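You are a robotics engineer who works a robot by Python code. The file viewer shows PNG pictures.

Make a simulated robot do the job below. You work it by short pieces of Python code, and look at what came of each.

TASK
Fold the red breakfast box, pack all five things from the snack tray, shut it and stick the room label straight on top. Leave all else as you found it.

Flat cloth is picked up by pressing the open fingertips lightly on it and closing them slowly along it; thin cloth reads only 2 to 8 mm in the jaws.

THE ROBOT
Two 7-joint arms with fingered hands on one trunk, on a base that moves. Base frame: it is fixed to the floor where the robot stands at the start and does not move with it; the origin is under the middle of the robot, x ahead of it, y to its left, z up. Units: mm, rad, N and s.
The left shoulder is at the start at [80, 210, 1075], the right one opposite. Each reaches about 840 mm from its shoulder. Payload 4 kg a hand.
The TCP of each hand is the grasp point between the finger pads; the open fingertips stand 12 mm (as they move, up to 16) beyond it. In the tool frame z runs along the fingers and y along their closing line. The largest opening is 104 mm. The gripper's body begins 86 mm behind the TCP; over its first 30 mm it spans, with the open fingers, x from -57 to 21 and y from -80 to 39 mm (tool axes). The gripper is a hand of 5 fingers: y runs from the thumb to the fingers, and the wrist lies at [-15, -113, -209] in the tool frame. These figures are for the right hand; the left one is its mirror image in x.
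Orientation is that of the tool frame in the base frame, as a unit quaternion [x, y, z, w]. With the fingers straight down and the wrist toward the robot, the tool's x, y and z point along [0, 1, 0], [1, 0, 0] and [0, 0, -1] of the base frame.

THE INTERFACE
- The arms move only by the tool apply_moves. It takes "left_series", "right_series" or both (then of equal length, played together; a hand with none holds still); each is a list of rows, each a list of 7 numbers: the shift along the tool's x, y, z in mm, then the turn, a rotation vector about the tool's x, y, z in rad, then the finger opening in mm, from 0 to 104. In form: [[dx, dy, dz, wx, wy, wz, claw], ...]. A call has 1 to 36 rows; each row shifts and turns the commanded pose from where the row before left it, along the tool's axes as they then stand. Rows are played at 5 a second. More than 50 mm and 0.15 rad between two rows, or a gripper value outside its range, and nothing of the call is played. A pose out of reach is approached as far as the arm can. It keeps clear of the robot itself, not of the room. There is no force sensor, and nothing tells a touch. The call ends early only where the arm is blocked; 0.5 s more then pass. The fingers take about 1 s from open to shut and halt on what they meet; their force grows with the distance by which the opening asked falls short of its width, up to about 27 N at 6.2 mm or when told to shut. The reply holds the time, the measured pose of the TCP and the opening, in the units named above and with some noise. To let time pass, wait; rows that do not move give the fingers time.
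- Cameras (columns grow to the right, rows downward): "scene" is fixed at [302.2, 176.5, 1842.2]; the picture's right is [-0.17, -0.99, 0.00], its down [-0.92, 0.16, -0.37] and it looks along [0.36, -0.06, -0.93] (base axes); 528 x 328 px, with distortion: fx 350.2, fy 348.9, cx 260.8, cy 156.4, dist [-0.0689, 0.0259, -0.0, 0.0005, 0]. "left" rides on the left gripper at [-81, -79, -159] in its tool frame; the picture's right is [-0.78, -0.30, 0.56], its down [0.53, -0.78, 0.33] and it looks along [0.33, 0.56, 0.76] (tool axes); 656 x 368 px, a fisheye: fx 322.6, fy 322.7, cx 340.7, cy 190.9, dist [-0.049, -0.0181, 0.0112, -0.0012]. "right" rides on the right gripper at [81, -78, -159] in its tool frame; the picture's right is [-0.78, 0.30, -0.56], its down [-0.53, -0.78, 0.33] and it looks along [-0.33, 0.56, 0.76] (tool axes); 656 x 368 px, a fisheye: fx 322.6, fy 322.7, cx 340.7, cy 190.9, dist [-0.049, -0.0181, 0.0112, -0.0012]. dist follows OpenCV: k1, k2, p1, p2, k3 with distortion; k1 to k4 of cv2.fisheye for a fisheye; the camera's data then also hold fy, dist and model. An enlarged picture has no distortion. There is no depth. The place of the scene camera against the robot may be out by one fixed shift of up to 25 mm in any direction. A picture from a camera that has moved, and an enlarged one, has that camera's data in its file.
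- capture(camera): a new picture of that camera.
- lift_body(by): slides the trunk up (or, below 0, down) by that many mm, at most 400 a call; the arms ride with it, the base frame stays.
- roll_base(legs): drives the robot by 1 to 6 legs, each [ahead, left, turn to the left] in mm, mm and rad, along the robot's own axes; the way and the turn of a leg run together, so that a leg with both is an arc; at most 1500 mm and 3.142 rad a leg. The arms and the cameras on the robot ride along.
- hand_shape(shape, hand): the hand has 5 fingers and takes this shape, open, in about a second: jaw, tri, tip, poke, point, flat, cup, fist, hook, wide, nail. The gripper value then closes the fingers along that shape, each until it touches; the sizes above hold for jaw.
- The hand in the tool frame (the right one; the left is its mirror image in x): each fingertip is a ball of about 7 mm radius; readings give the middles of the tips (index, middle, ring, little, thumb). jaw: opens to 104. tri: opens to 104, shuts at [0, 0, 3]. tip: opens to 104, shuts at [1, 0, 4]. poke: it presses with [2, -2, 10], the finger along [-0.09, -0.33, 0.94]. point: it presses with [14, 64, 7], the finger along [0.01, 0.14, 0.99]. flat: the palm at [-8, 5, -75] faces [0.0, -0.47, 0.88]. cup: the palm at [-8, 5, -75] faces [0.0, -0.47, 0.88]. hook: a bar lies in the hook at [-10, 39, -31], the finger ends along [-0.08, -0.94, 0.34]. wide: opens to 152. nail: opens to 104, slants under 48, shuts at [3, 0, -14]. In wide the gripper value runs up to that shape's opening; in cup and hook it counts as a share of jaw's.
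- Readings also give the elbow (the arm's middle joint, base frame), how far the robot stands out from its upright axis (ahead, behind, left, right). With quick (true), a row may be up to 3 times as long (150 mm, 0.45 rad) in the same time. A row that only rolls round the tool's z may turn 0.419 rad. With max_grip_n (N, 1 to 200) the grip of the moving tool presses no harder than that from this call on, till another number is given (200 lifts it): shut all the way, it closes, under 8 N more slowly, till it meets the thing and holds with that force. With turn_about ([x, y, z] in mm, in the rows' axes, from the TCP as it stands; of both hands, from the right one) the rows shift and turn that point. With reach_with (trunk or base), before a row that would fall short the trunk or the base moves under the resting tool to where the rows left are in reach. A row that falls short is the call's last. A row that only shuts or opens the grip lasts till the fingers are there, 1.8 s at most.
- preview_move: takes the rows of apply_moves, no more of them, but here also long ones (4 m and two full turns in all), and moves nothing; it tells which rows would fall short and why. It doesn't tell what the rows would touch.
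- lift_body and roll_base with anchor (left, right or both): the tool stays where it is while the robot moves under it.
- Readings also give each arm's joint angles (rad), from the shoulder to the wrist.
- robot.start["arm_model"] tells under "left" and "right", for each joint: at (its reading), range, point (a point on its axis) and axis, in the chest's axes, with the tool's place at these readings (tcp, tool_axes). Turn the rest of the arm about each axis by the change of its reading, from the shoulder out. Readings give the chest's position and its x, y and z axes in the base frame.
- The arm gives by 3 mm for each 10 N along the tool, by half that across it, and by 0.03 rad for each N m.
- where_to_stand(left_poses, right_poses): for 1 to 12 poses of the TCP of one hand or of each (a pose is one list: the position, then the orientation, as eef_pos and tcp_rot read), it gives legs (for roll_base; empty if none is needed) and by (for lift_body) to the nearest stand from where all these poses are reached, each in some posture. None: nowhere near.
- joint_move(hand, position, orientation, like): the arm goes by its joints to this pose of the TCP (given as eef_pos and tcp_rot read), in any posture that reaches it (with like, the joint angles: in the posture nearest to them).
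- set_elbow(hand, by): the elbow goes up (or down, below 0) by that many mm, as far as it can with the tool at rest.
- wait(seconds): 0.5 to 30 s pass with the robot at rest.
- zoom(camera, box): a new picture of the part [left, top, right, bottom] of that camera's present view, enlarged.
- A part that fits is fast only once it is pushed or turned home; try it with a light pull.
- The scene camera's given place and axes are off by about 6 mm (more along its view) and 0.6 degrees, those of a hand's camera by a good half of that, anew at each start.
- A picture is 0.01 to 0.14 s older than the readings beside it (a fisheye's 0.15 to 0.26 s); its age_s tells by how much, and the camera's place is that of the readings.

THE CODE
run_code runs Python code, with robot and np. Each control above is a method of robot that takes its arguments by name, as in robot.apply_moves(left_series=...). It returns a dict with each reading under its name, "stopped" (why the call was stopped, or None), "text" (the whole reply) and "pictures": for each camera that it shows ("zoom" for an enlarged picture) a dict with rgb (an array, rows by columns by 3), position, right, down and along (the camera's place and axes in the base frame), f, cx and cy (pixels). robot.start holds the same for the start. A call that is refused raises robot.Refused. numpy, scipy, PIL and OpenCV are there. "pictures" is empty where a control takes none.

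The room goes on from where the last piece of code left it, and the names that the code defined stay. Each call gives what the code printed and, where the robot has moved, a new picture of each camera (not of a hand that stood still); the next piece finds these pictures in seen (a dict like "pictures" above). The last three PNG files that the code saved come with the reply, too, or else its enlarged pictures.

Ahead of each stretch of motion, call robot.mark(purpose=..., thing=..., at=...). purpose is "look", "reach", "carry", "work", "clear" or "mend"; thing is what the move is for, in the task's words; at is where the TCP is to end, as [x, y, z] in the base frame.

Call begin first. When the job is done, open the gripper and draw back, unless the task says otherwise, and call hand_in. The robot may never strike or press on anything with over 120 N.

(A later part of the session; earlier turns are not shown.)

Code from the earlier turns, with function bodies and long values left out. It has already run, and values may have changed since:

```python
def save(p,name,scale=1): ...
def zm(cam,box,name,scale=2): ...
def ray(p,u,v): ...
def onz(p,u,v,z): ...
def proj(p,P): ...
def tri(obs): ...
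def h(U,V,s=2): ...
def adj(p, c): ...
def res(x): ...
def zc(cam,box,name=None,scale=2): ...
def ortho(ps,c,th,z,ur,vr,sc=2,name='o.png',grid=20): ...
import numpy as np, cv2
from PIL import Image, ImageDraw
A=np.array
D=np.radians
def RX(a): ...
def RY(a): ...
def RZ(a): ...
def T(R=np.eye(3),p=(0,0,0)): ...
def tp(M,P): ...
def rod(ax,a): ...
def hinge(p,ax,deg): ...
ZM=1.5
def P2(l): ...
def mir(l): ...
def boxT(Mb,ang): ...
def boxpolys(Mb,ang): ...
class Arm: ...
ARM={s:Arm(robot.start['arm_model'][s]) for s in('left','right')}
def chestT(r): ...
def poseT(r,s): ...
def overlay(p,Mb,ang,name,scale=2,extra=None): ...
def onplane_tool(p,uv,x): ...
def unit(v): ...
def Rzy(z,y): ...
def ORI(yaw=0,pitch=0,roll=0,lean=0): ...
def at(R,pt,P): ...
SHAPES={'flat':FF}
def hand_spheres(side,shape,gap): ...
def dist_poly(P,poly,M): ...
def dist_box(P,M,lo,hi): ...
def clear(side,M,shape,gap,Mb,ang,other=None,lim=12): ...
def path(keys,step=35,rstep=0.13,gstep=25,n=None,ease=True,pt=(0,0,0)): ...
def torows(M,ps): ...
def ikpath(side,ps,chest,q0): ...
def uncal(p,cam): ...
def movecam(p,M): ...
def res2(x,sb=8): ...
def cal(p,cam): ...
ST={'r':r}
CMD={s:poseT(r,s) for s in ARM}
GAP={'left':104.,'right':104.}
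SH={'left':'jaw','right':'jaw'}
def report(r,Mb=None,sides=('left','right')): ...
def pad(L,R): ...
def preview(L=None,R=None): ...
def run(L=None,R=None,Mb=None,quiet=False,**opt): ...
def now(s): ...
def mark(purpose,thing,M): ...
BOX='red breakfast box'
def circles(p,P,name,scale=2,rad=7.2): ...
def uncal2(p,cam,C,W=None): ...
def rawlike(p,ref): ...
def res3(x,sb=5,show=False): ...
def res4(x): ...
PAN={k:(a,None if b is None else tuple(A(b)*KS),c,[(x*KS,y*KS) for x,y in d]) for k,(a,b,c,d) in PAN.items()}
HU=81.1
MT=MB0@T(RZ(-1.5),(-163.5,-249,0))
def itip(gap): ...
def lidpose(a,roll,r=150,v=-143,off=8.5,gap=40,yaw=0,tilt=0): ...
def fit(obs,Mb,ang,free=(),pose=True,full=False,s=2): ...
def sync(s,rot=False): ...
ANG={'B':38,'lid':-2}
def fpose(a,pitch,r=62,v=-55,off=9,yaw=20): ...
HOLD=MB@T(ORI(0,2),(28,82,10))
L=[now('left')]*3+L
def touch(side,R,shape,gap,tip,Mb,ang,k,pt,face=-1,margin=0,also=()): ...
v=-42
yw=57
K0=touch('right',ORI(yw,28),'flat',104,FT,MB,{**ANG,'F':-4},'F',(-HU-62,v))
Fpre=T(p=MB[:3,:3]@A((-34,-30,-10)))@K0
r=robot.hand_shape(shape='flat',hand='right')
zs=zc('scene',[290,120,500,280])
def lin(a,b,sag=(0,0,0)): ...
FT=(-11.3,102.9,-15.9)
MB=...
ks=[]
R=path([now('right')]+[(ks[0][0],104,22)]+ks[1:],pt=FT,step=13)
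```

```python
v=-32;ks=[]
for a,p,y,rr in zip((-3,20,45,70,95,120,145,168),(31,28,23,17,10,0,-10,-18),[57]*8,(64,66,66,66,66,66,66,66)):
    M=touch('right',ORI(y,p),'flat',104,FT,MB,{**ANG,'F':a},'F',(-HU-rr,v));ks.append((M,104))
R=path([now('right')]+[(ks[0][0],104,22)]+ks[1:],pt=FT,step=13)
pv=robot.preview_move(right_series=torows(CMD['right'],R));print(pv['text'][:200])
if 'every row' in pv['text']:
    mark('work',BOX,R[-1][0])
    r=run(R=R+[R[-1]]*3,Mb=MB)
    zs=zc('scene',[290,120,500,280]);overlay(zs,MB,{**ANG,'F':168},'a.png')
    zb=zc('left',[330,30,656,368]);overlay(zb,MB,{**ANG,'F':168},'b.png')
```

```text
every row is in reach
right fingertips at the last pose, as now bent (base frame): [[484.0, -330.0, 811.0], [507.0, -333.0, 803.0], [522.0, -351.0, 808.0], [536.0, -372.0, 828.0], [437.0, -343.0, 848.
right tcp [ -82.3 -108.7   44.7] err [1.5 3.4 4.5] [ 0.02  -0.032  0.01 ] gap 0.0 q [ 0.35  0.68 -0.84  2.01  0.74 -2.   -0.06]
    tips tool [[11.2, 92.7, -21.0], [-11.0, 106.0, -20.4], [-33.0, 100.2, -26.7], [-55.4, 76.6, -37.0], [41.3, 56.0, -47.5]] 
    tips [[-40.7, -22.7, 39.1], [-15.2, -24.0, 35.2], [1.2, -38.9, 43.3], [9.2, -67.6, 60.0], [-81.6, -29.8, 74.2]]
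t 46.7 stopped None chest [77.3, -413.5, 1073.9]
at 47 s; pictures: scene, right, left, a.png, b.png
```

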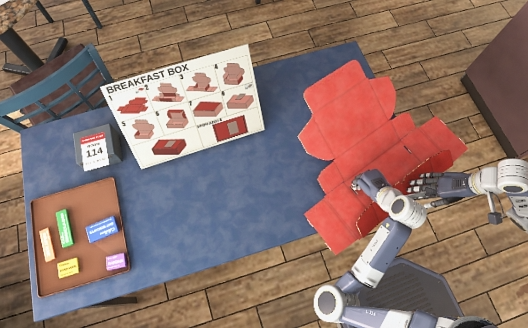

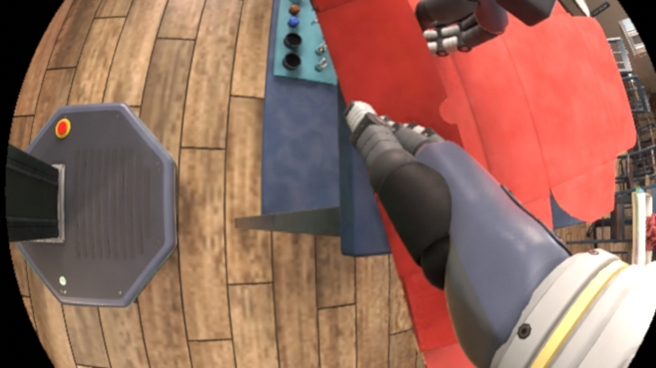

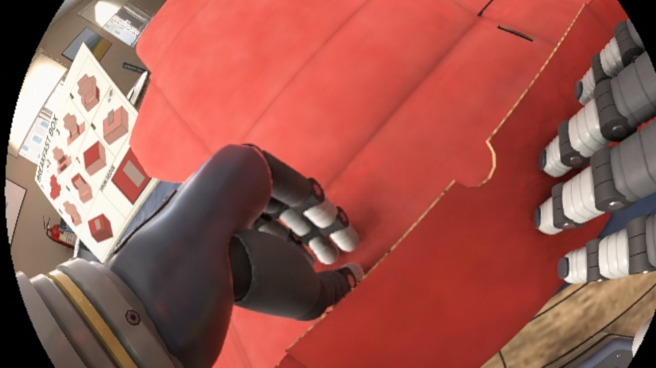

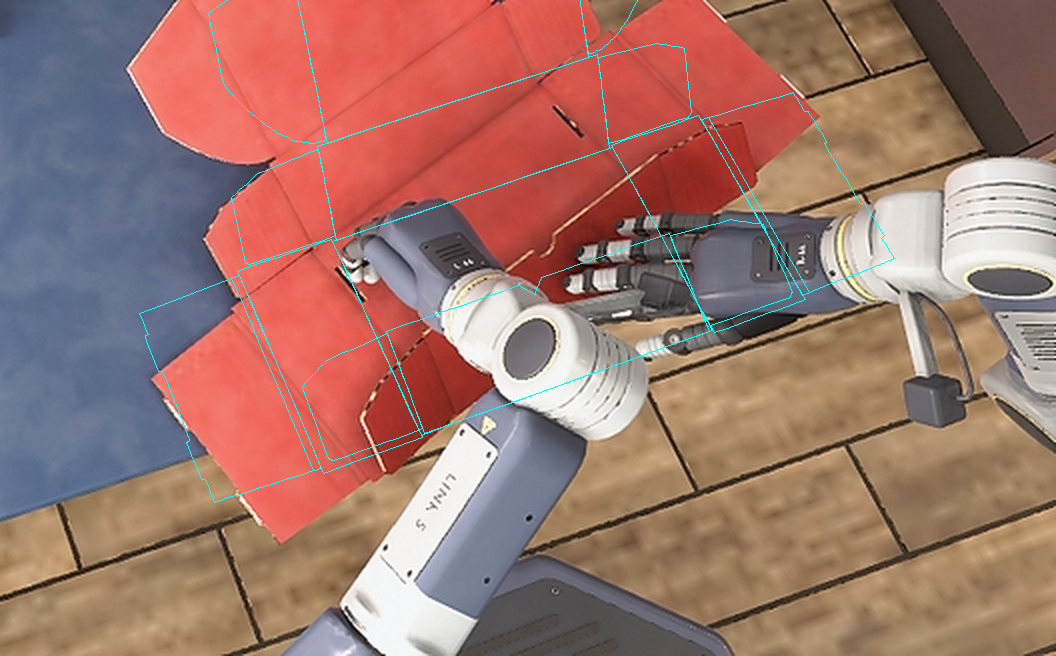

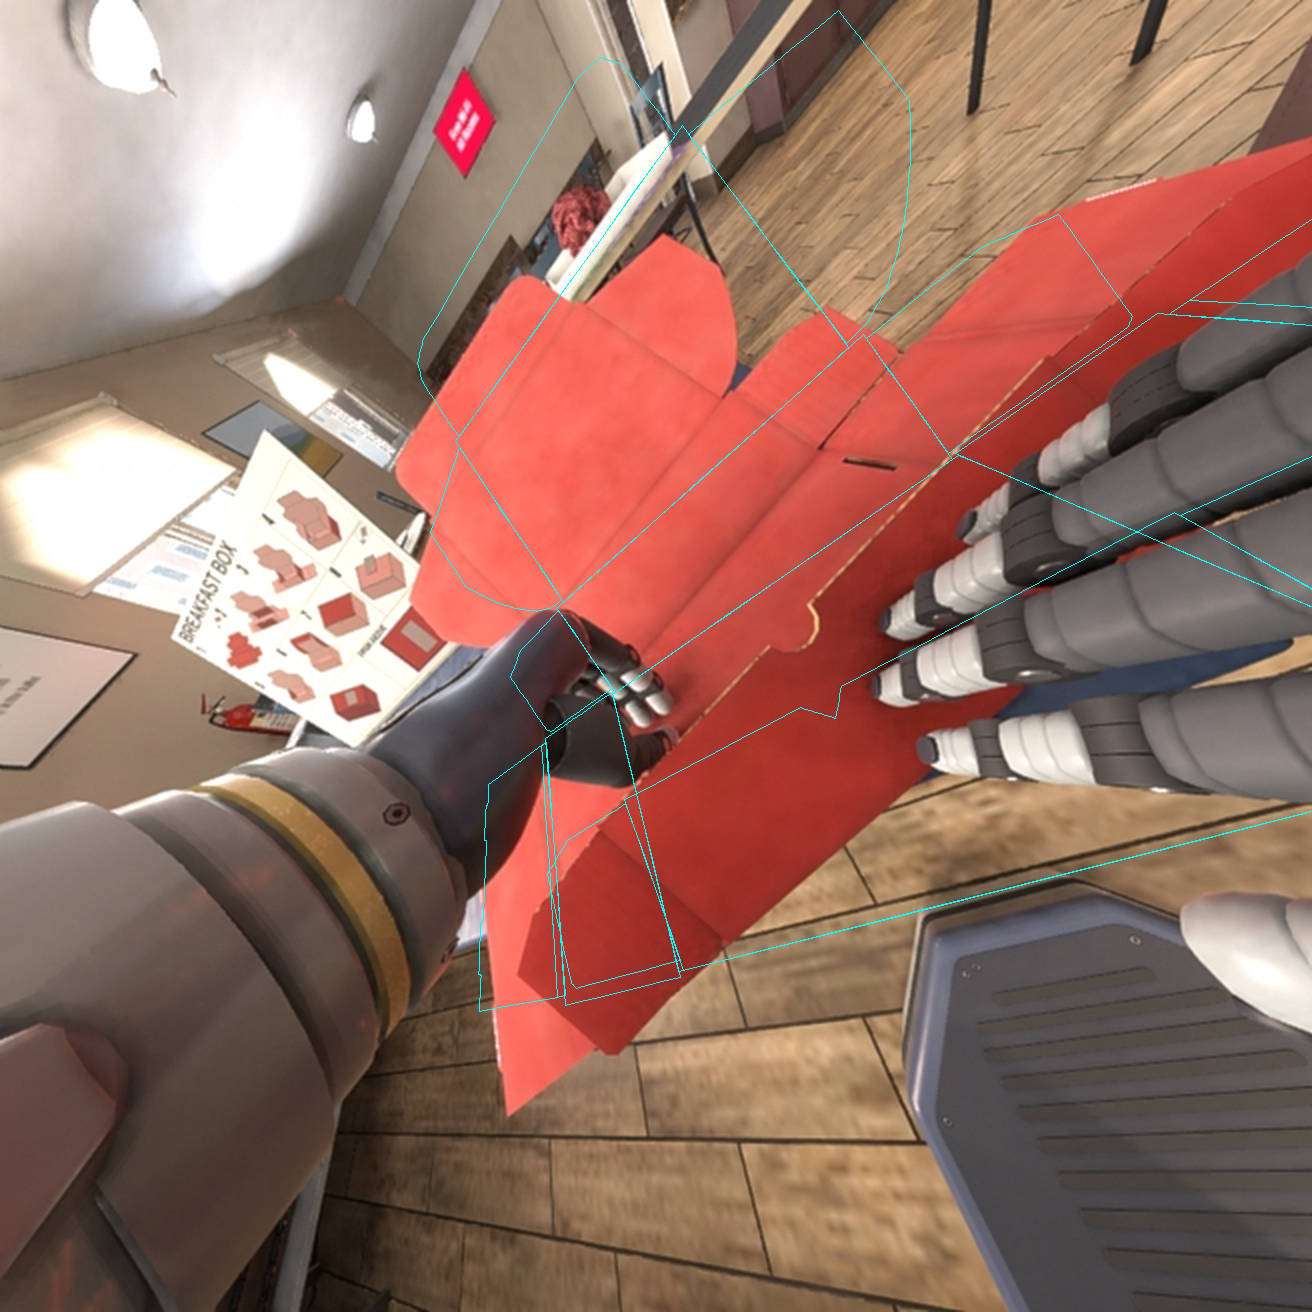

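```python
obs=[(zs,'iL',(76,292.7),(152,379)),(zs,'iL',(-76,292.7),(278,542)),(zs,'base',(43.2,-119.4),(568,121)),(zs,'iR',(-76,-292.7),(819,117)),(zs,'dL',(289.8,186),(130,68)),(zs,'dL',(232.4,186),(163,131)),(zs,'eBL',(144.4,200),(206,240)),(zs,'F',(-162,0,1.5),(545,242)),(zs,'F',(-162,-122.7,1.5),(657,155)),(zs,'eFR',(-144.4,-200,1.5),(742,124)),(zs,'eFL',(-144.4,200,1.5),(362,420)),
(zb,'base',(43.2,-119.4),(869,464)),(zb,'F',(-162,122.7,1.5),(600,827)),(zb,'F',(-162,-122.7,1.5),(1046,358)),(zb,'F',(-162,-10,1.5),(810,603)),(zb,'dR',(289.8,-186),(666,236)),(zb,'iL',(-76,292.7),(508,1116)),(zb,'eFL',(-144.4,200,1.5),(519,972))]
MB,ANG=fit(obs,MB@T(RZ(19),(20,0,0)),{**ANG,'F':130},free=('F','B','lid','eFR','eFL'))
print(tp(np.linalg.inv(MB),MT[:3,3]),np.degrees(np.arctan2(MB[1,0],MB[0,0])))
report(r,MB)
print(clear('right',poseT(r,'right'),'flat',104,MB,ANG,lim=10))
overlay(zs,MB,ANG,'a.png');overlay(zb,MB,ANG,'b.png')
```

```text
fit [16.9 -5.2 -2.2] {'F': np.float64(137.9), 'B': np.float64(33.5), 'lid': np.float64(-3.7), 'eFR': np.float64(-8.0), 'eFL': np.float64(-7.1)}  res [-0.2, -1.5, 1.7, 1.5, 0.2, -0.1, 1.6, -0.1, -0.0, -0.3, 2.5, 0.9, -0.2, -1.4, -1.4, 0.2, 0.3, -0.4, 0.2, -0.7, -0.9, -1.4, 0.6, -0.4, -1.4, -0.4, 0.5, -0.1, -1.2, 2.0, -1.4, 0.2, -0.1, 0.3, -1.7, 0.1]
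[-115.14385295  -88.19628932    0.        ] 25.35602289940485
left tcp [21.3 81.9 16.1] err [2.9 3.6 6.1] [-0.001 -0.006  0.001] gap 6.0 q [ 0.73  0.79 -1.31  1.94  0.34 -1.55  0.8 ]
    tips tool [[-6.1, 10.4, 4.1], [11.0, 9.5, 3.7], [26.8, 10.2, 0.5], [43.2, 11.6, -11.8], [-0.6, -11.3, 2.9]] 
    tips [[29.6, 73.0, 12.4], [33.8, 89.6, 12.8], [39.0, 104.5, 16.1], [44.8, 119.9, 28.4], [10.5, 84.7, 12.7]]
right tcp [-146.4  -70.    44.7] err [2.4 2.8 4.5] [ 0.01  -0.037  0.01 ] gap 0.0 q [ 0.35  0.68 -0.84  2.01  0.74 -2.   -0.06]
    tips tool [[11.2, 92.7, -21.0], [-11.0, 106.0, -20.4], [-33.0, 100.2, -26.7], [-55.4, 76.6, -37.0], [41.3, 56.0, -47.5]] 
    tips [[-81.8, 0.4, 39.1], [-57.7, -8.2, 35.2], [-46.3, -27.3, 43.3], [-46.9, -57.0, 60.0], [-123.0, 5.4, 74.2]]
t 46.7 stopped None chest [77.3, -413.5, 1073.9]
[('F', 'mtip', 0.0)]
at 47 s; pictures: a.png, b.png
```

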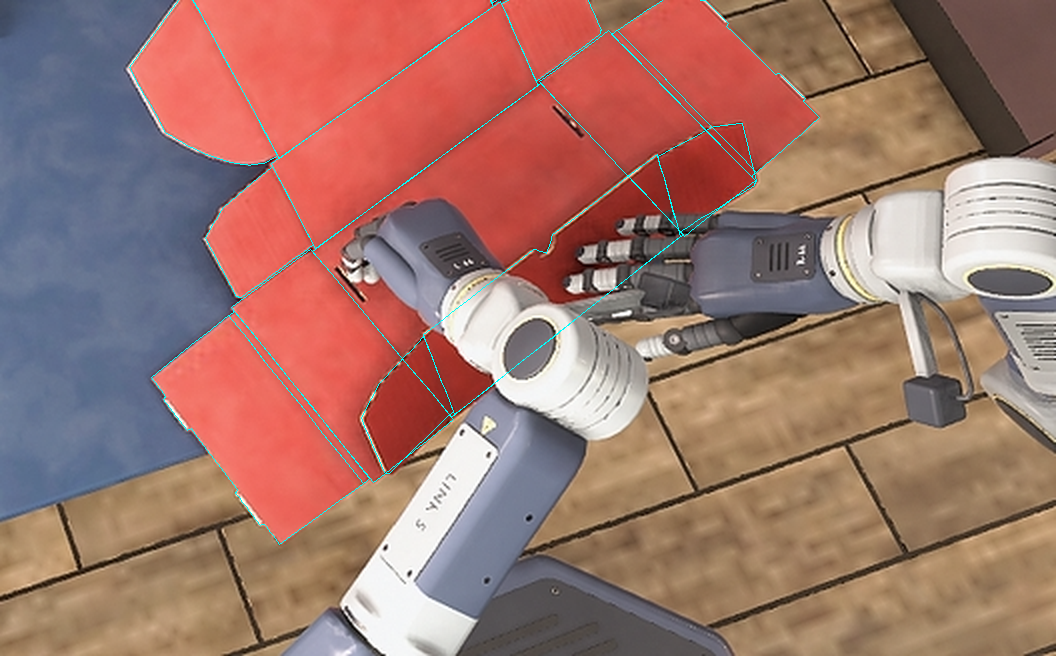

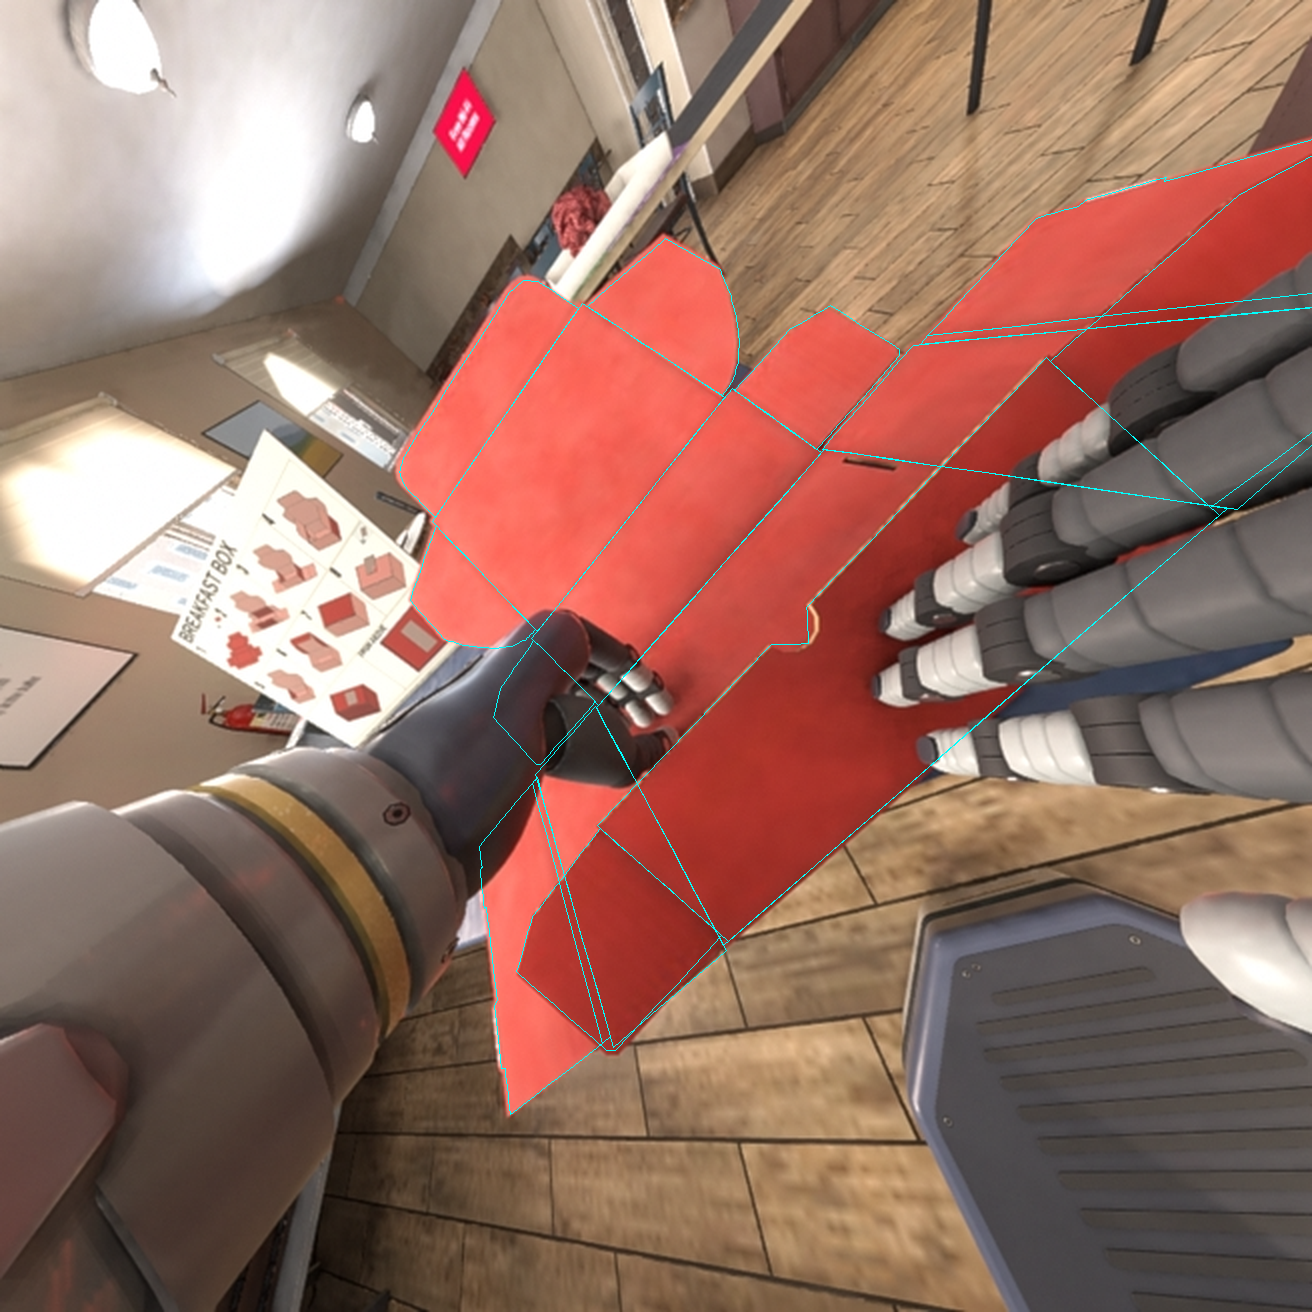

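```python
Rr=MB[:3,:3]@ORI(42,14)
K=at(Rr,FT,tp(MB,(-160,-22,48)))
R=path([now('right'),(at(MB[:3,:3]@ORI(41,-2),FT,tp(MB,(-92,-14,56))),104),(K,104)],pt=FT,step=22)
pv=robot.preview_move(right_series=torows(CMD['right'],R));print(pv['text'][:200])
if 'every row' in pv['text']:
    mark('clear',BOX,K)
    r=run(R=R,Mb=MB)
    zs=zc('scene',[290,120,500,280]);overlay(zs,MB,{**ANG,'F':80,'eFL':0,'eFR':0},'a.png')
    zb=zc('left',[330,30,656,368]);overlay(zb,MB,{**ANG,'F':80,'eFL':0,'eFR':0},'b.png')
```

```text
every row is in reach
right fingertips at the last pose, as now bent (base frame): [[398.0, -383.0, 830.0], [423.0, -379.0, 832.0], [440.0, -395.0, 837.0], [451.0, -427.0, 841.0], [354.0, -410.0, 846.
right tcp [-236.8  -77.2    5. ] err [ 2.1  0.7 -2.7] [-0.     0.005  0.002] gap 0.0 q [ 0.98 -0.41 -0.58  2.4   0.7  -1.86 -1.19]
    tips tool [[11.1, 94.3, -21.3], [-11.0, 106.0, -20.4], [-33.4, 97.7, -24.0], [-55.1, 75.7, -36.3], [41.3, 56.0, -47.5]] 
    tips [[-180.0, -11.0, 48.2], [-156.5, -19.6, 50.0], [-148.1, -42.2, 51.5], [-151.6, -74.6, 58.1], [-232.4, -17.8, 64.6]]
t 48.7 stopped None chest [77.5, -412.1, 1076.8]
at 49 s; pictures: scene, right, a.png, b.png
```

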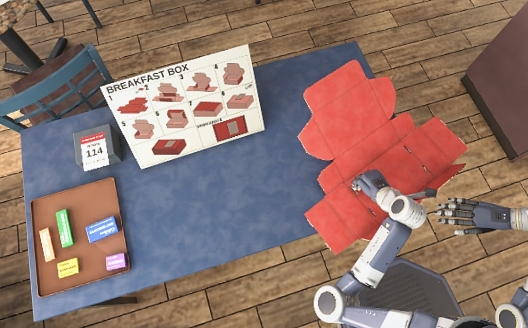

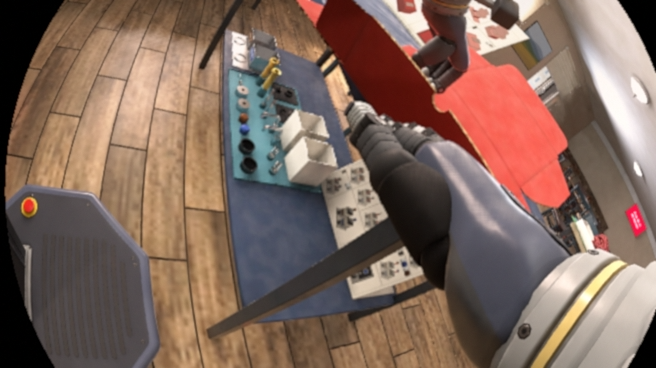

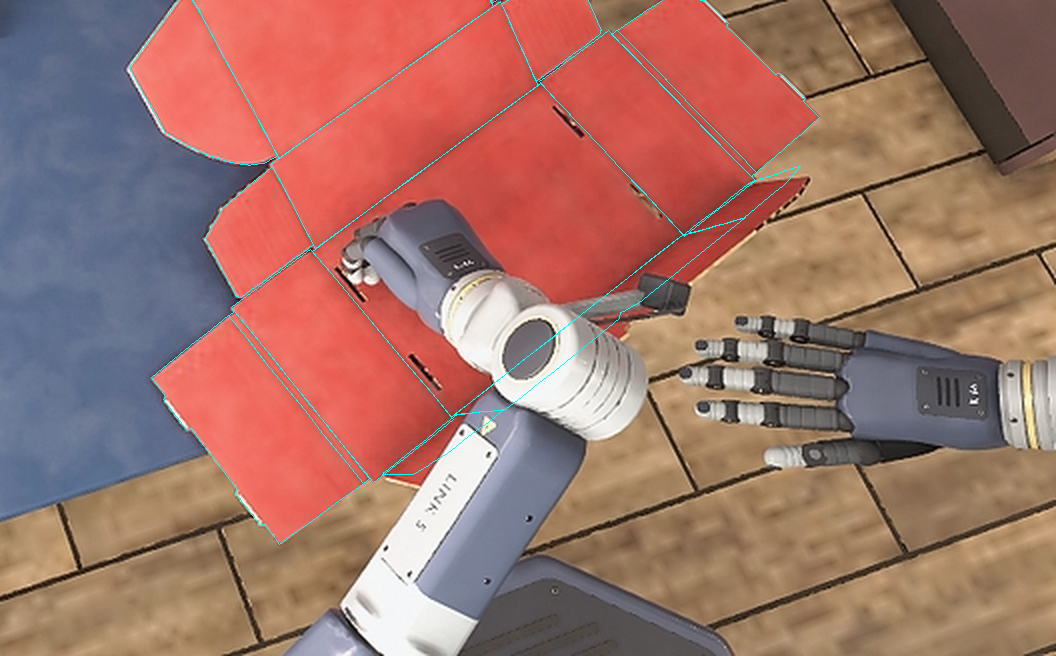

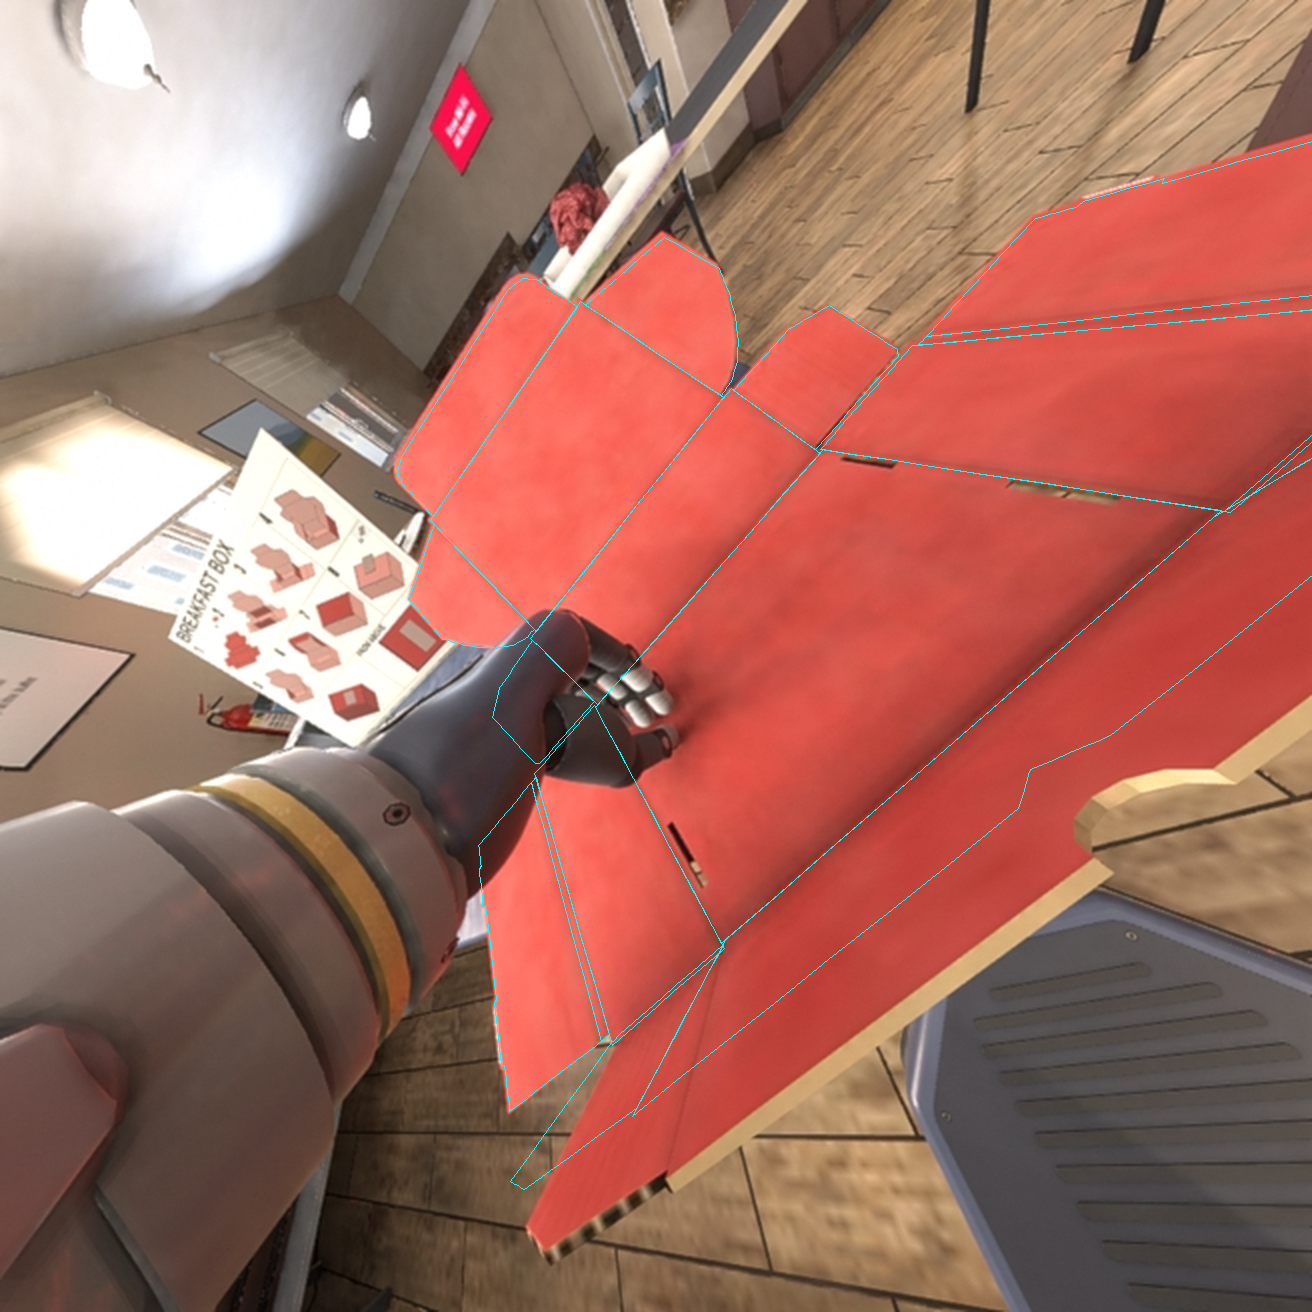

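```python
obs=[(zs,'iL',(76,292.7),(152,379)),(zs,'iL',(-76,292.7),(278,542)),(zs,'base',(43.2,-119.4),(568,121)),(zs,'base',(-43.2,119.4),(426,372)),(zs,'base',(-43.2,-119.4),(645,199)),(zs,'iR',(-76,-292.7),(819,117)),(zs,'dL',(289.8,186),(130,68)),(zs,'dL',(232.4,186),(163,131)),(zs,'eBL',(144.4,200),(206,240)),(zs,'eFR',(-144.4,-200,1.5),(808,179)),
(zb,'base',(43.2,-119.4),(868,462)),(zb,'F',(-162,122.7,3),(664,1174)),(zb,'F',(-162,10,3),(1092,858)),(zb,'F',(-162,-10,3),(1212,768)),(zb,'dR',(289.8,-186),(662,231)),(zb,'iL',(-76,292.7),(508,1111)),(zb,'eFL',(-144.4,200,3),(527,1229)),(zb,'eBR',(144.4,-200),(828,305))]
MB,ANG=fit(obs,MB,{**ANG,'F':70},free=('F','B','lid','eFR','eFL'))
print(MB[:3,3],np.degrees(np.arctan2(MB[1,0],MB[0,0])))
```

```text
fit [ 1.  -0.8  0.1] {'F': np.float64(70.8), 'B': np.float64(32.1), 'lid': np.float64(-0.4), 'eFR': np.float64(-2.3), 'eFL': np.float64(-2.1)}  res [0.2, -2.0, 2.4, 0.6, -0.2, -1.5, -0.7, -1.2, -1.0, 0.5, 1.0, -2.3, 0.7, -0.7, 2.6, 0.3, -0.8, -2.3, 1.5, -0.6, -0.8, 0.7, -0.0, 0.5, 0.1, -0.2, -4.9, 3.8, 0.6, 0.1, 0.5, 0.7, -0.2, 0.1, 0.4, -0.0]
[ 556.91861777 -294.02037386  780.        ] 25.49916346792511
at 49 s; pictures: none, as the robot has not moved
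```

```python
z0=zc('left',[330,30,656,368]);s0=zc('scene',[290,50,420,140])
r=robot.wait(seconds=15);ST['r']=r
z1=zc('left',[330,30,656,368]);s1=zc('scene',[290,50,420,140])
def blend(a,b,name):
    g=lambda p: np.asarray(p['rgb']).astype(float)[...,0]
    im=np.dstack([g(a),g(b),g(b)]).astype(np.uint8);Image.fromarray(im).resize((im.shape[1]*2,im.shape[0]*2),Image.LANCZOS).save(name)
blend(z0,z1,'a.png');blend(s0,s1,'b.png')
```

```text
at 64 s; pictures: scene, a.png, b.png
```

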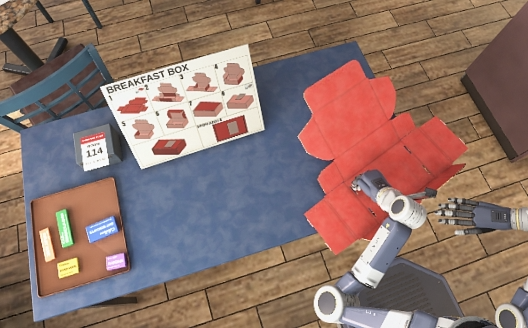

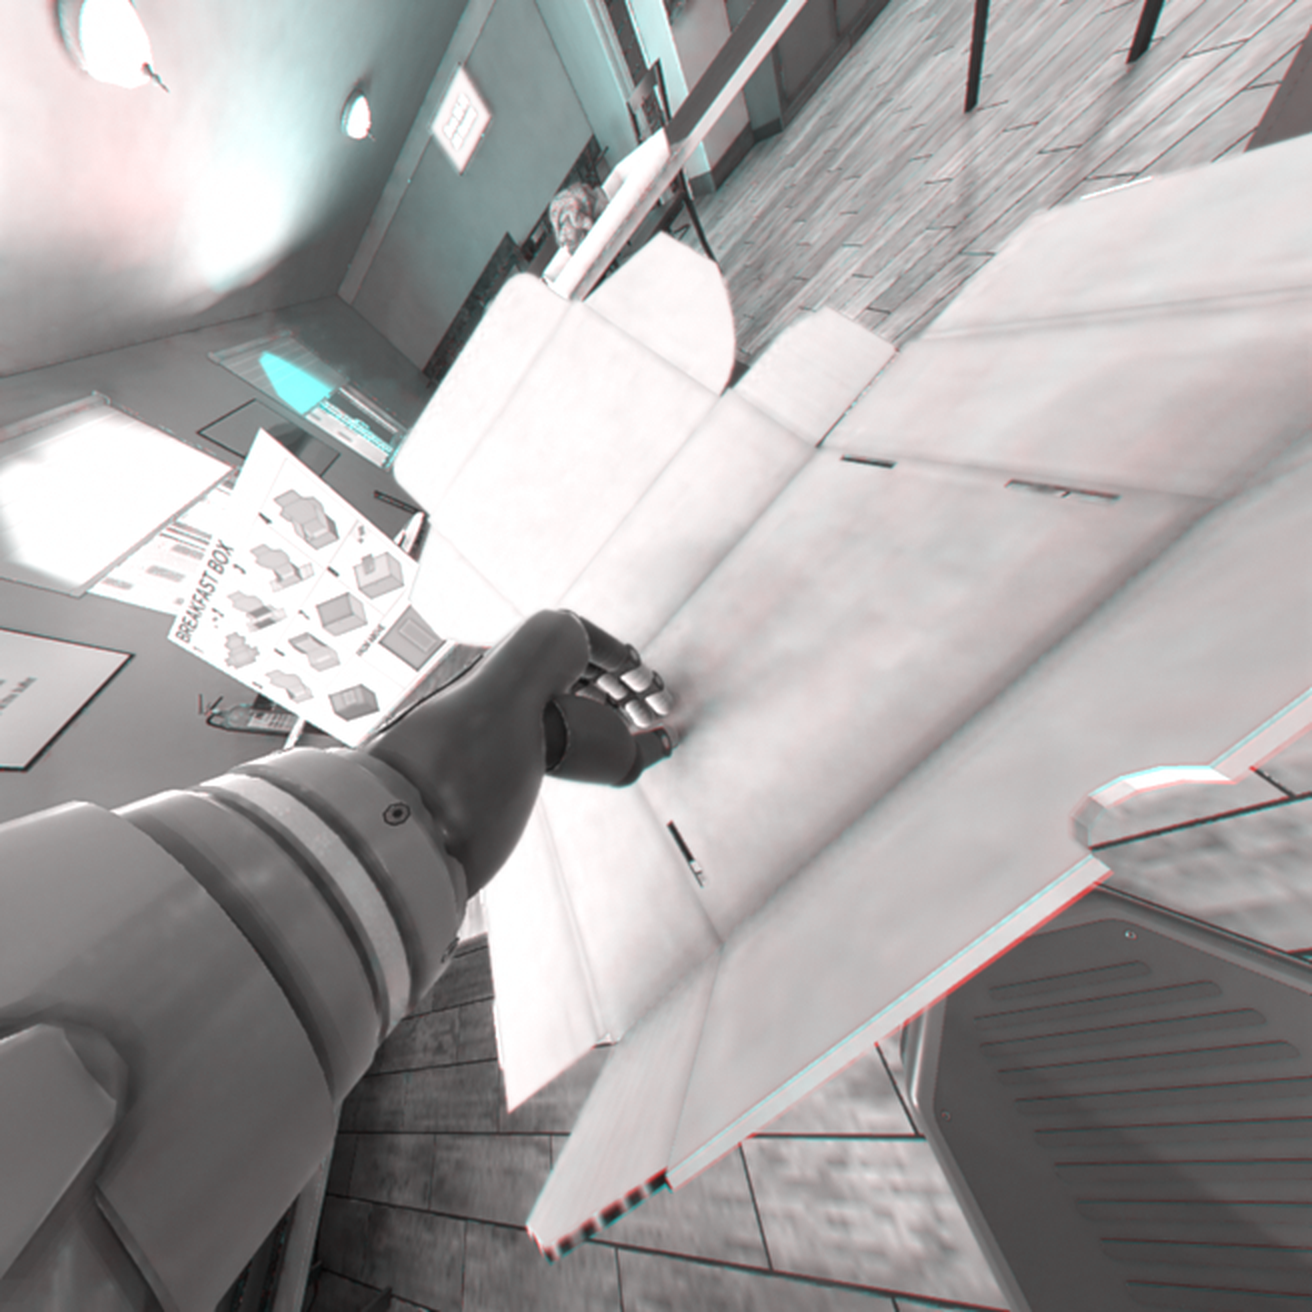

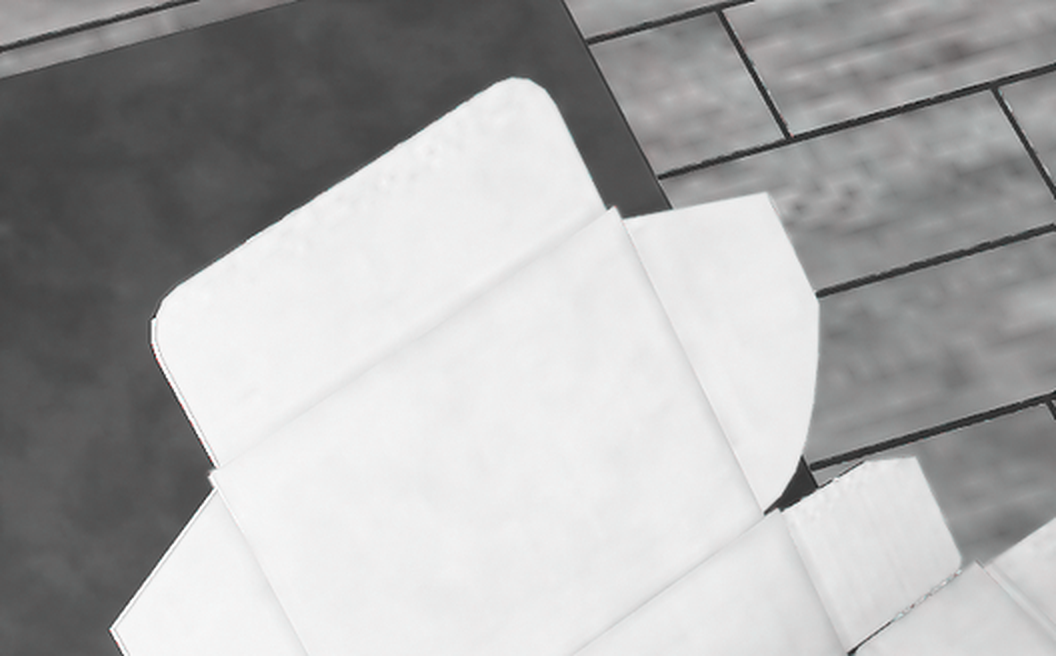

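```python
def mirR(R): return np.diag([1,-1,1.])@R@np.diag([-1,1,1.])
def mirM(M): return T(mirR(M[:3,:3]),M[:3,3]*[1,-1,1])
IT=(6,58,3)
K={'FR0':at(ORI(10,15),IT,(-108,-178,45)),'FR90':at(ORI(5,12),IT,(-45,-132,60)),'FR180':T(ORI(0,15),(-98,-70,45)),
'BR0':at(ORI(65,24),FT,(128,-182,15)),'BR90':at(ORI(65,10),FT,(95,-132,75)),'BR180':at(ORI(65,-10),FT,(126,-68,15)),
'P2a':hinge((81,0,0),(0,1,0),58)@at(ORI(90,28),FT,(5,-70,88)),'P2b':at(ORI(90,28),FT,(5,-70,88)),'P2c':at(ORI(70,28),FT,(25,-70,88)),
'S0':at(ORI(60,28),FT,(10,-265,-12)),'S90':at(ORI(70,10),FT,(0,-137,140)),'S180':T(ORI(90,0),(0,-122,40)),'hold':T(ORI(0,0),(8,-60,14))}
def trunk_d(side,q):
    F,ps,ax=ARM[side].fk(q,True);return min(np.hypot(ps[3][0],ps[3][1]),np.hypot(ps[5][0],ps[5][1]))
def best(side,M,ch):
    out=[]
    for q0 in (ARM[side].at,[.3,.3,-.3,1.6,.5,-1.2,0],[.7,1.3,-1.5,1.7,1.2,-1.3,.3]):
        q,e,er=ARM[side].ik(np.linalg.inv(ch)@M,q0,it=70)
        m=np.min(np.minimum(q-ARM[side].rng[:,0],ARM[side].rng[:,1]-q));out.append((e>2 or er>.02,trunk_d(side,q)<215,-m,q,e))
    o=min(out,key=lambda x:x[:3]);return 'FAIL%d'%o[4] if o[0] else ('body' if o[1] else '%.2f'%-o[2])
cur=T(RZ(9.4),(78,-412,0))
stands={'cur':cur,'sq500':MB@T(p=(-500,-20,-780)),'sq460':MB@T(p=(-460,-20,-780))}
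for n,Sd in stands.items():
    for hz in (1075,1200):
        ch=Sd@T(p=(0,0,hz));print(n,hz,ch[:2,3].round())
        print('   R',{k:best('right',MB@M,ch) for k,M in K.items()})
        print('   L',{k:best('left',MB@mirM(M),ch) for k,M in K.items()})
```

```text
cur 1075 [  78. -412.]
   R {'FR0': '0.25', 'FR90': '0.33', 'FR180': '0.32', 'BR0': 'FAIL30', 'BR90': '0.63', 'BR180': '0.68', 'P2a': 'FAIL274', 'P2b': '0.36', 'P2c': '0.64', 'S0': '0.46', 'S90': '0.55', 'S180': '0.56', 'hold': '0.74'}
   L {'FR0': 'FAIL35', 'FR90': '0.09', 'FR180': '0.27', 'BR0': '0.59', 'BR90': '0.59', 'BR180': '0.79', 'P2a': '0.25', 'P2b': '0.59', 'P2c': '0.50', 'S0': '0.19', 'S90': '0.40', 'S180': '0.77', 'hold': '0.55'}
cur 1200 [  78. -412.]
   R {'FR0': '0.23', 'FR90': '0.50', 'FR180': '0.44', 'BR0': 'FAIL198', 'BR90': '0.65', 'BR180': '0.57', 'P2a': 'FAIL346', 'P2b': '0.23', 'P2c': '0.67', 'S0': 'FAIL127', 'S90': '0.64', 'S180': '0.66', 'hold': '0.92'}
   L {'FR0': 'body', 'FR90': '0.18', 'FR180': '0.58', 'BR0': '0.63', 'BR90': '0.55', 'BR180': '0.93', 'P2a': '0.02', 'P2b': '0.58', 'P2c': '0.55', 'S0': '0.35', 'S90': '0.32', 'S180': '0.84', 'hold': '0.64'}
sq500 1075 [ 114. -527.]
   R {'FR0': '0.01', 'FR90': '0.20', 'FR180': '0.34', 'BR0': '0.74', 'BR90': '0.79', 'BR180': '0.76', 'P2a': 'FAIL112', 'P2b': '0.57', 'P2c': '0.77', 'S0': '0.51', 'S90': '0.68', 'S180': '0.69', 'hold': '0.63'}
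   L {'FR0': '0.04', 'FR90': '0.17', 'FR180': '0.26', 'BR0': '0.66', 'BR90': '0.73', 'BR180': '0.74', 'P2a': 'FAIL137', 'P2b': '0.51', 'P2c': '0.72', 'S0': '0.50', 'S90': '0.62', 'S180': '0.65', 'hold': '0.65'}
sq500 1200 [ 114. -527.]
   R {'FR0': 'body', 'FR90': '0.33', 'FR180': '0.59', 'BR0': '0.40', 'BR90': '0.91', 'BR180': '0.92', 'P2a': 'FAIL225', 'P2b': '0.59', 'P2c': '0.78', 'S0': '0.65', 'S90': '0.66', 'S180': '0.80', 'hold': '0.74'}
   L {'FR0': 'body', 'FR90': '0.29', 'FR180': '0.36', 'BR0': '0.18', 'BR90': '0.85', 'BR180': '0.90', 'P2a': 'FAIL239', 'P2b': '0.53', 'P2c': '0.74', 'S0': '0.51', 'S90': '0.60', 'S180': '0.76', 'hold': '0.77'}
sq460 1075 [ 150. -510.]
   R {'FR0': 'FAIL37', 'FR90': '0.08', 'FR180': 'body', 'BR0': '0.75', 'BR90': '0.79', 'BR180': '0.77', 'P2a': '0.04', 'P2b': '0.59', 'P2c': '0.64', 'S0': '0.39', 'S90': '0.58', 'S180': '0.71', 'hold': '0.60'}
   L {'FR0': 'FAIL23', 'FR90': '0.04', 'FR180': '0.16', 'BR0': '0.67', 'BR90': '0.74', 'BR180': '0.75', 'P2a': 'FAIL24', 'P2b': '0.53', 'P2c': '0.62', 'S0': '0.37', 'S90': '0.51', 'S180': '0.68', 'hold': '0.62'}
sq460 1200 [ 150. -510.]
   R {'FR0': '0.30', 'FR90': '0.16', 'FR180': 'body', 'BR0': '0.69', 'BR90': '0.78', 'BR180': '0.92', 'P2a': 'FAIL133', 'P2b': '0.62', 'P2c': '0.56', 'S0': '0.51', 'S90': '0.50', 'S180': '0.81', 'hold': '0.70'}
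   L {'FR0': 'body', 'FR90': '0.10', 'FR180': '0.44', 'BR0': '0.55', 'BR90': '0.74', 'BR180': '0.89', 'P2a': 'FAIL154', 'P2b': '0.56', 'P2c': '0.54', 'S0': '0.52', 'S90': '0.45', 'S180': '0.77', 'hold': '0.74'}
at 64 s; pictures: none, as the robot has not moved
```

```python
ANG={'F':71,'B':32,'lid':-1}
def wallpt(F,s,n,v): return A([-HU-s*np.cos(D(F))+n*np.sin(D(F)),v,ZM+s*np.sin(D(F))+n*np.cos(D(F))])
def tipy(g): return 7+51*g/104
HOLD=MB@T(ORI(-8,1),(10,84,9.5))
Lh=T(p=(0,0,5))@HOLD
L=path([now('left'),(MB@T(ORI(-14,2),(20,80,23)),20),(MB@T(ORI(-8,1),(10,84,21)),100),(HOLD,100)],step=10)
FRk=[]
for e,F,g,p,yw in [(-10,71,104,13,12),(20,78,104,12,12),(50,80,104,11,10),(80,78,104,11,8),(110,72,104,12,5),(135,66,90,14,2),(155,66,56,16,0),(170,69,24,18,0)]:
    a=D(e-9);P=wallpt(F,40,56*np.sin(a),-122.7-56*np.cos(a))
    M=MB@at(ORI(yw,p),(6,tipy(g),3.5),P);FRk.append((M,g))
    print(e,tp(np.linalg.inv(MB),M[:3,3]).round(),clear('right',M,'jaw',g,MB,{**ANG,'F':F,'eFR':max(e,0)},other=('left',Lh,'jaw',100),lim=10))
FRend=MB@T(ORI(0,19),wallpt(71,43,1.5,-78))
print(clear('right',FRend,'jaw',6,MB,{**ANG,'eFR':178},other=('left',Lh,'jaw',100),lim=10),clear('left',Lh,'jaw',100,MB,{**ANG,'F':90},lim=15))
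Ra=path([now('right'),(T(p=MB[:3,:3]@A((-14,-12,4)))@FRk[0][0],104),FRk[0]],step=35)
print([clear('right',M,'jaw',g,MB,ANG,lim=12) for M,g in Ra])
Rb_=path(FRk+[(FRend,6)],step=14,pt=(6,40,3))
preview(R=Ra+Rb_,L=L)
```

```text
-10 [-166. -193.   24.] [('eFR', 'm1', -3.0)]
20 [-134. -195.   34.] [('eFR', 'm1', -3.6)]
50 [-108. -181.   40.] [('eFR', 'itip', 0.1)]
80 [ -94. -155.   44.] [('eFR', 'itip', 0.5)]
110 [ -98. -123.   48.] [('eFR', 'i1', -3.9)]
135 [-106.  -98.   47.] [('eFR', 'i1', -4.4)]
155 [-103.  -82.   45.] [('eFR', 'itip', 0.4)]
170 [-97. -76.  43.] [('F', 'itip', 9.6), ('eFR', 'itip', 0.2)]
[('F', 'ttip', 0.6), ('eFR', 'itip', 1.0)] [('base', 'ttip', 1.2), ('B', 'mtip', 7.7), ('table', 'ttip', 4.2)]
[[], [], [], [], [('eFR', 'm2', 9.3)], [('eFR', 'm1', -3.0)]]
21 rows: every row is in reach
left fingertips at the last pose, as now bent (base frame): [[540.0, -215.0, 785.0], [534.0, -199.0, 785.0], [530.0, -184.0, 789.0], [527.0, -168.0, 801.0], [519.0, -215.0, 785.0]]
right fingertips at the last pose, as now bent (base frame): [[577.0, -358.0, 872.0], [597.0, -373.0, 875.0], [599.0, -397.0, 876.0], [586.0, -428.0, 880.0], [524.0, -351.0, 884.0]]
at 64 s; pictures: scene
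```

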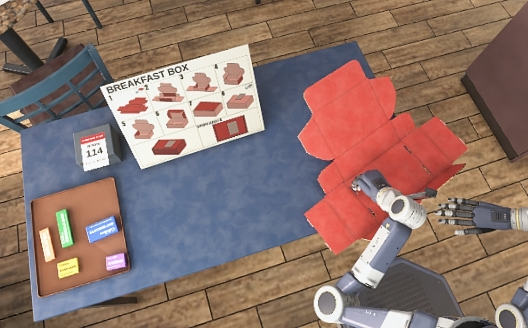

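```python
HOLD=MB@T(ORI(-8,1),(5,84,9.0))
L=path([now('left'),(MB@T(ORI(-14,2),(18,80,22)),20),(MB@T(ORI(-8,1),(5,84,20)),100),(HOLD,100)],step=12,gstep=40)
a=D(-28);K0=MB@at(ORI(12,13),(6,58,3.5),wallpt(71,40,56*np.sin(a),-122.7-56*np.cos(a)))
mark('reach',BOX,K0)
r=robot.hand_shape(shape='jaw',hand='right');SH['right']='jaw';GAP['right']=104
Ra=path([now('right'),(K0,104)],n=len(L))
print([clear('right',M,'jaw',g,MB,ANG,lim=8) for M,g in Ra])
r=run(L=L,R=Ra,Mb=MB)
zs=zc('scene',[290,120,500,280]);overlay(zs,MB,ANG,'a.png')
```

```text
[[], [], [], [], [('eFR', 'm1', 4.7)]]
left tcp [ 5.  86.3 13.7] err [0.  2.3 4.7] [-0.001 -0.002  0.003] gap 94.8 q [ 0.67  0.77 -1.32  1.97  0.24 -1.7   0.98]
    tips tool [[-5.4, 56.4, 3.7], [10.7, 55.2, 4.0], [27.3, 57.7, 1.0], [42.4, 53.6, -16.6], [-1.2, -58.2, 2.3]] 
    tips [[60.2, 73.2, 11.1], [61.2, 89.3, 10.8], [65.9, 105.4, 13.8], [63.6, 121.0, 31.4], [-52.8, 93.0, 10.2]]
right tcp [-170.1 -189.5   17.9] err [ 3.7  0.4 -3.2] [ 0.001 -0.001 -0.001] gap 96.6 q [ 1.11 -0.1  -0.7   2.31  0.6  -1.62 -0.7 ]
    tips tool [[5.8, 58.8, 2.7], [-11.0, 58.6, 4.3], [-27.1, 59.4, 0.3], [-43.2, 57.2, -18.9], [0.0, -59.0, 0.7]] 
    tips [[-114.6, -171.9, 28.5], [-111.0, -188.3, 26.9], [-107.8, -204.1, 31.0], [-110.8, -221.2, 49.2], [-226.2, -201.4, 3.9]]
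t 66.1 stopped None chest [77.1, -412.6, 1075.1]
at 66 s; pictures: scene, right, left, a.png
```

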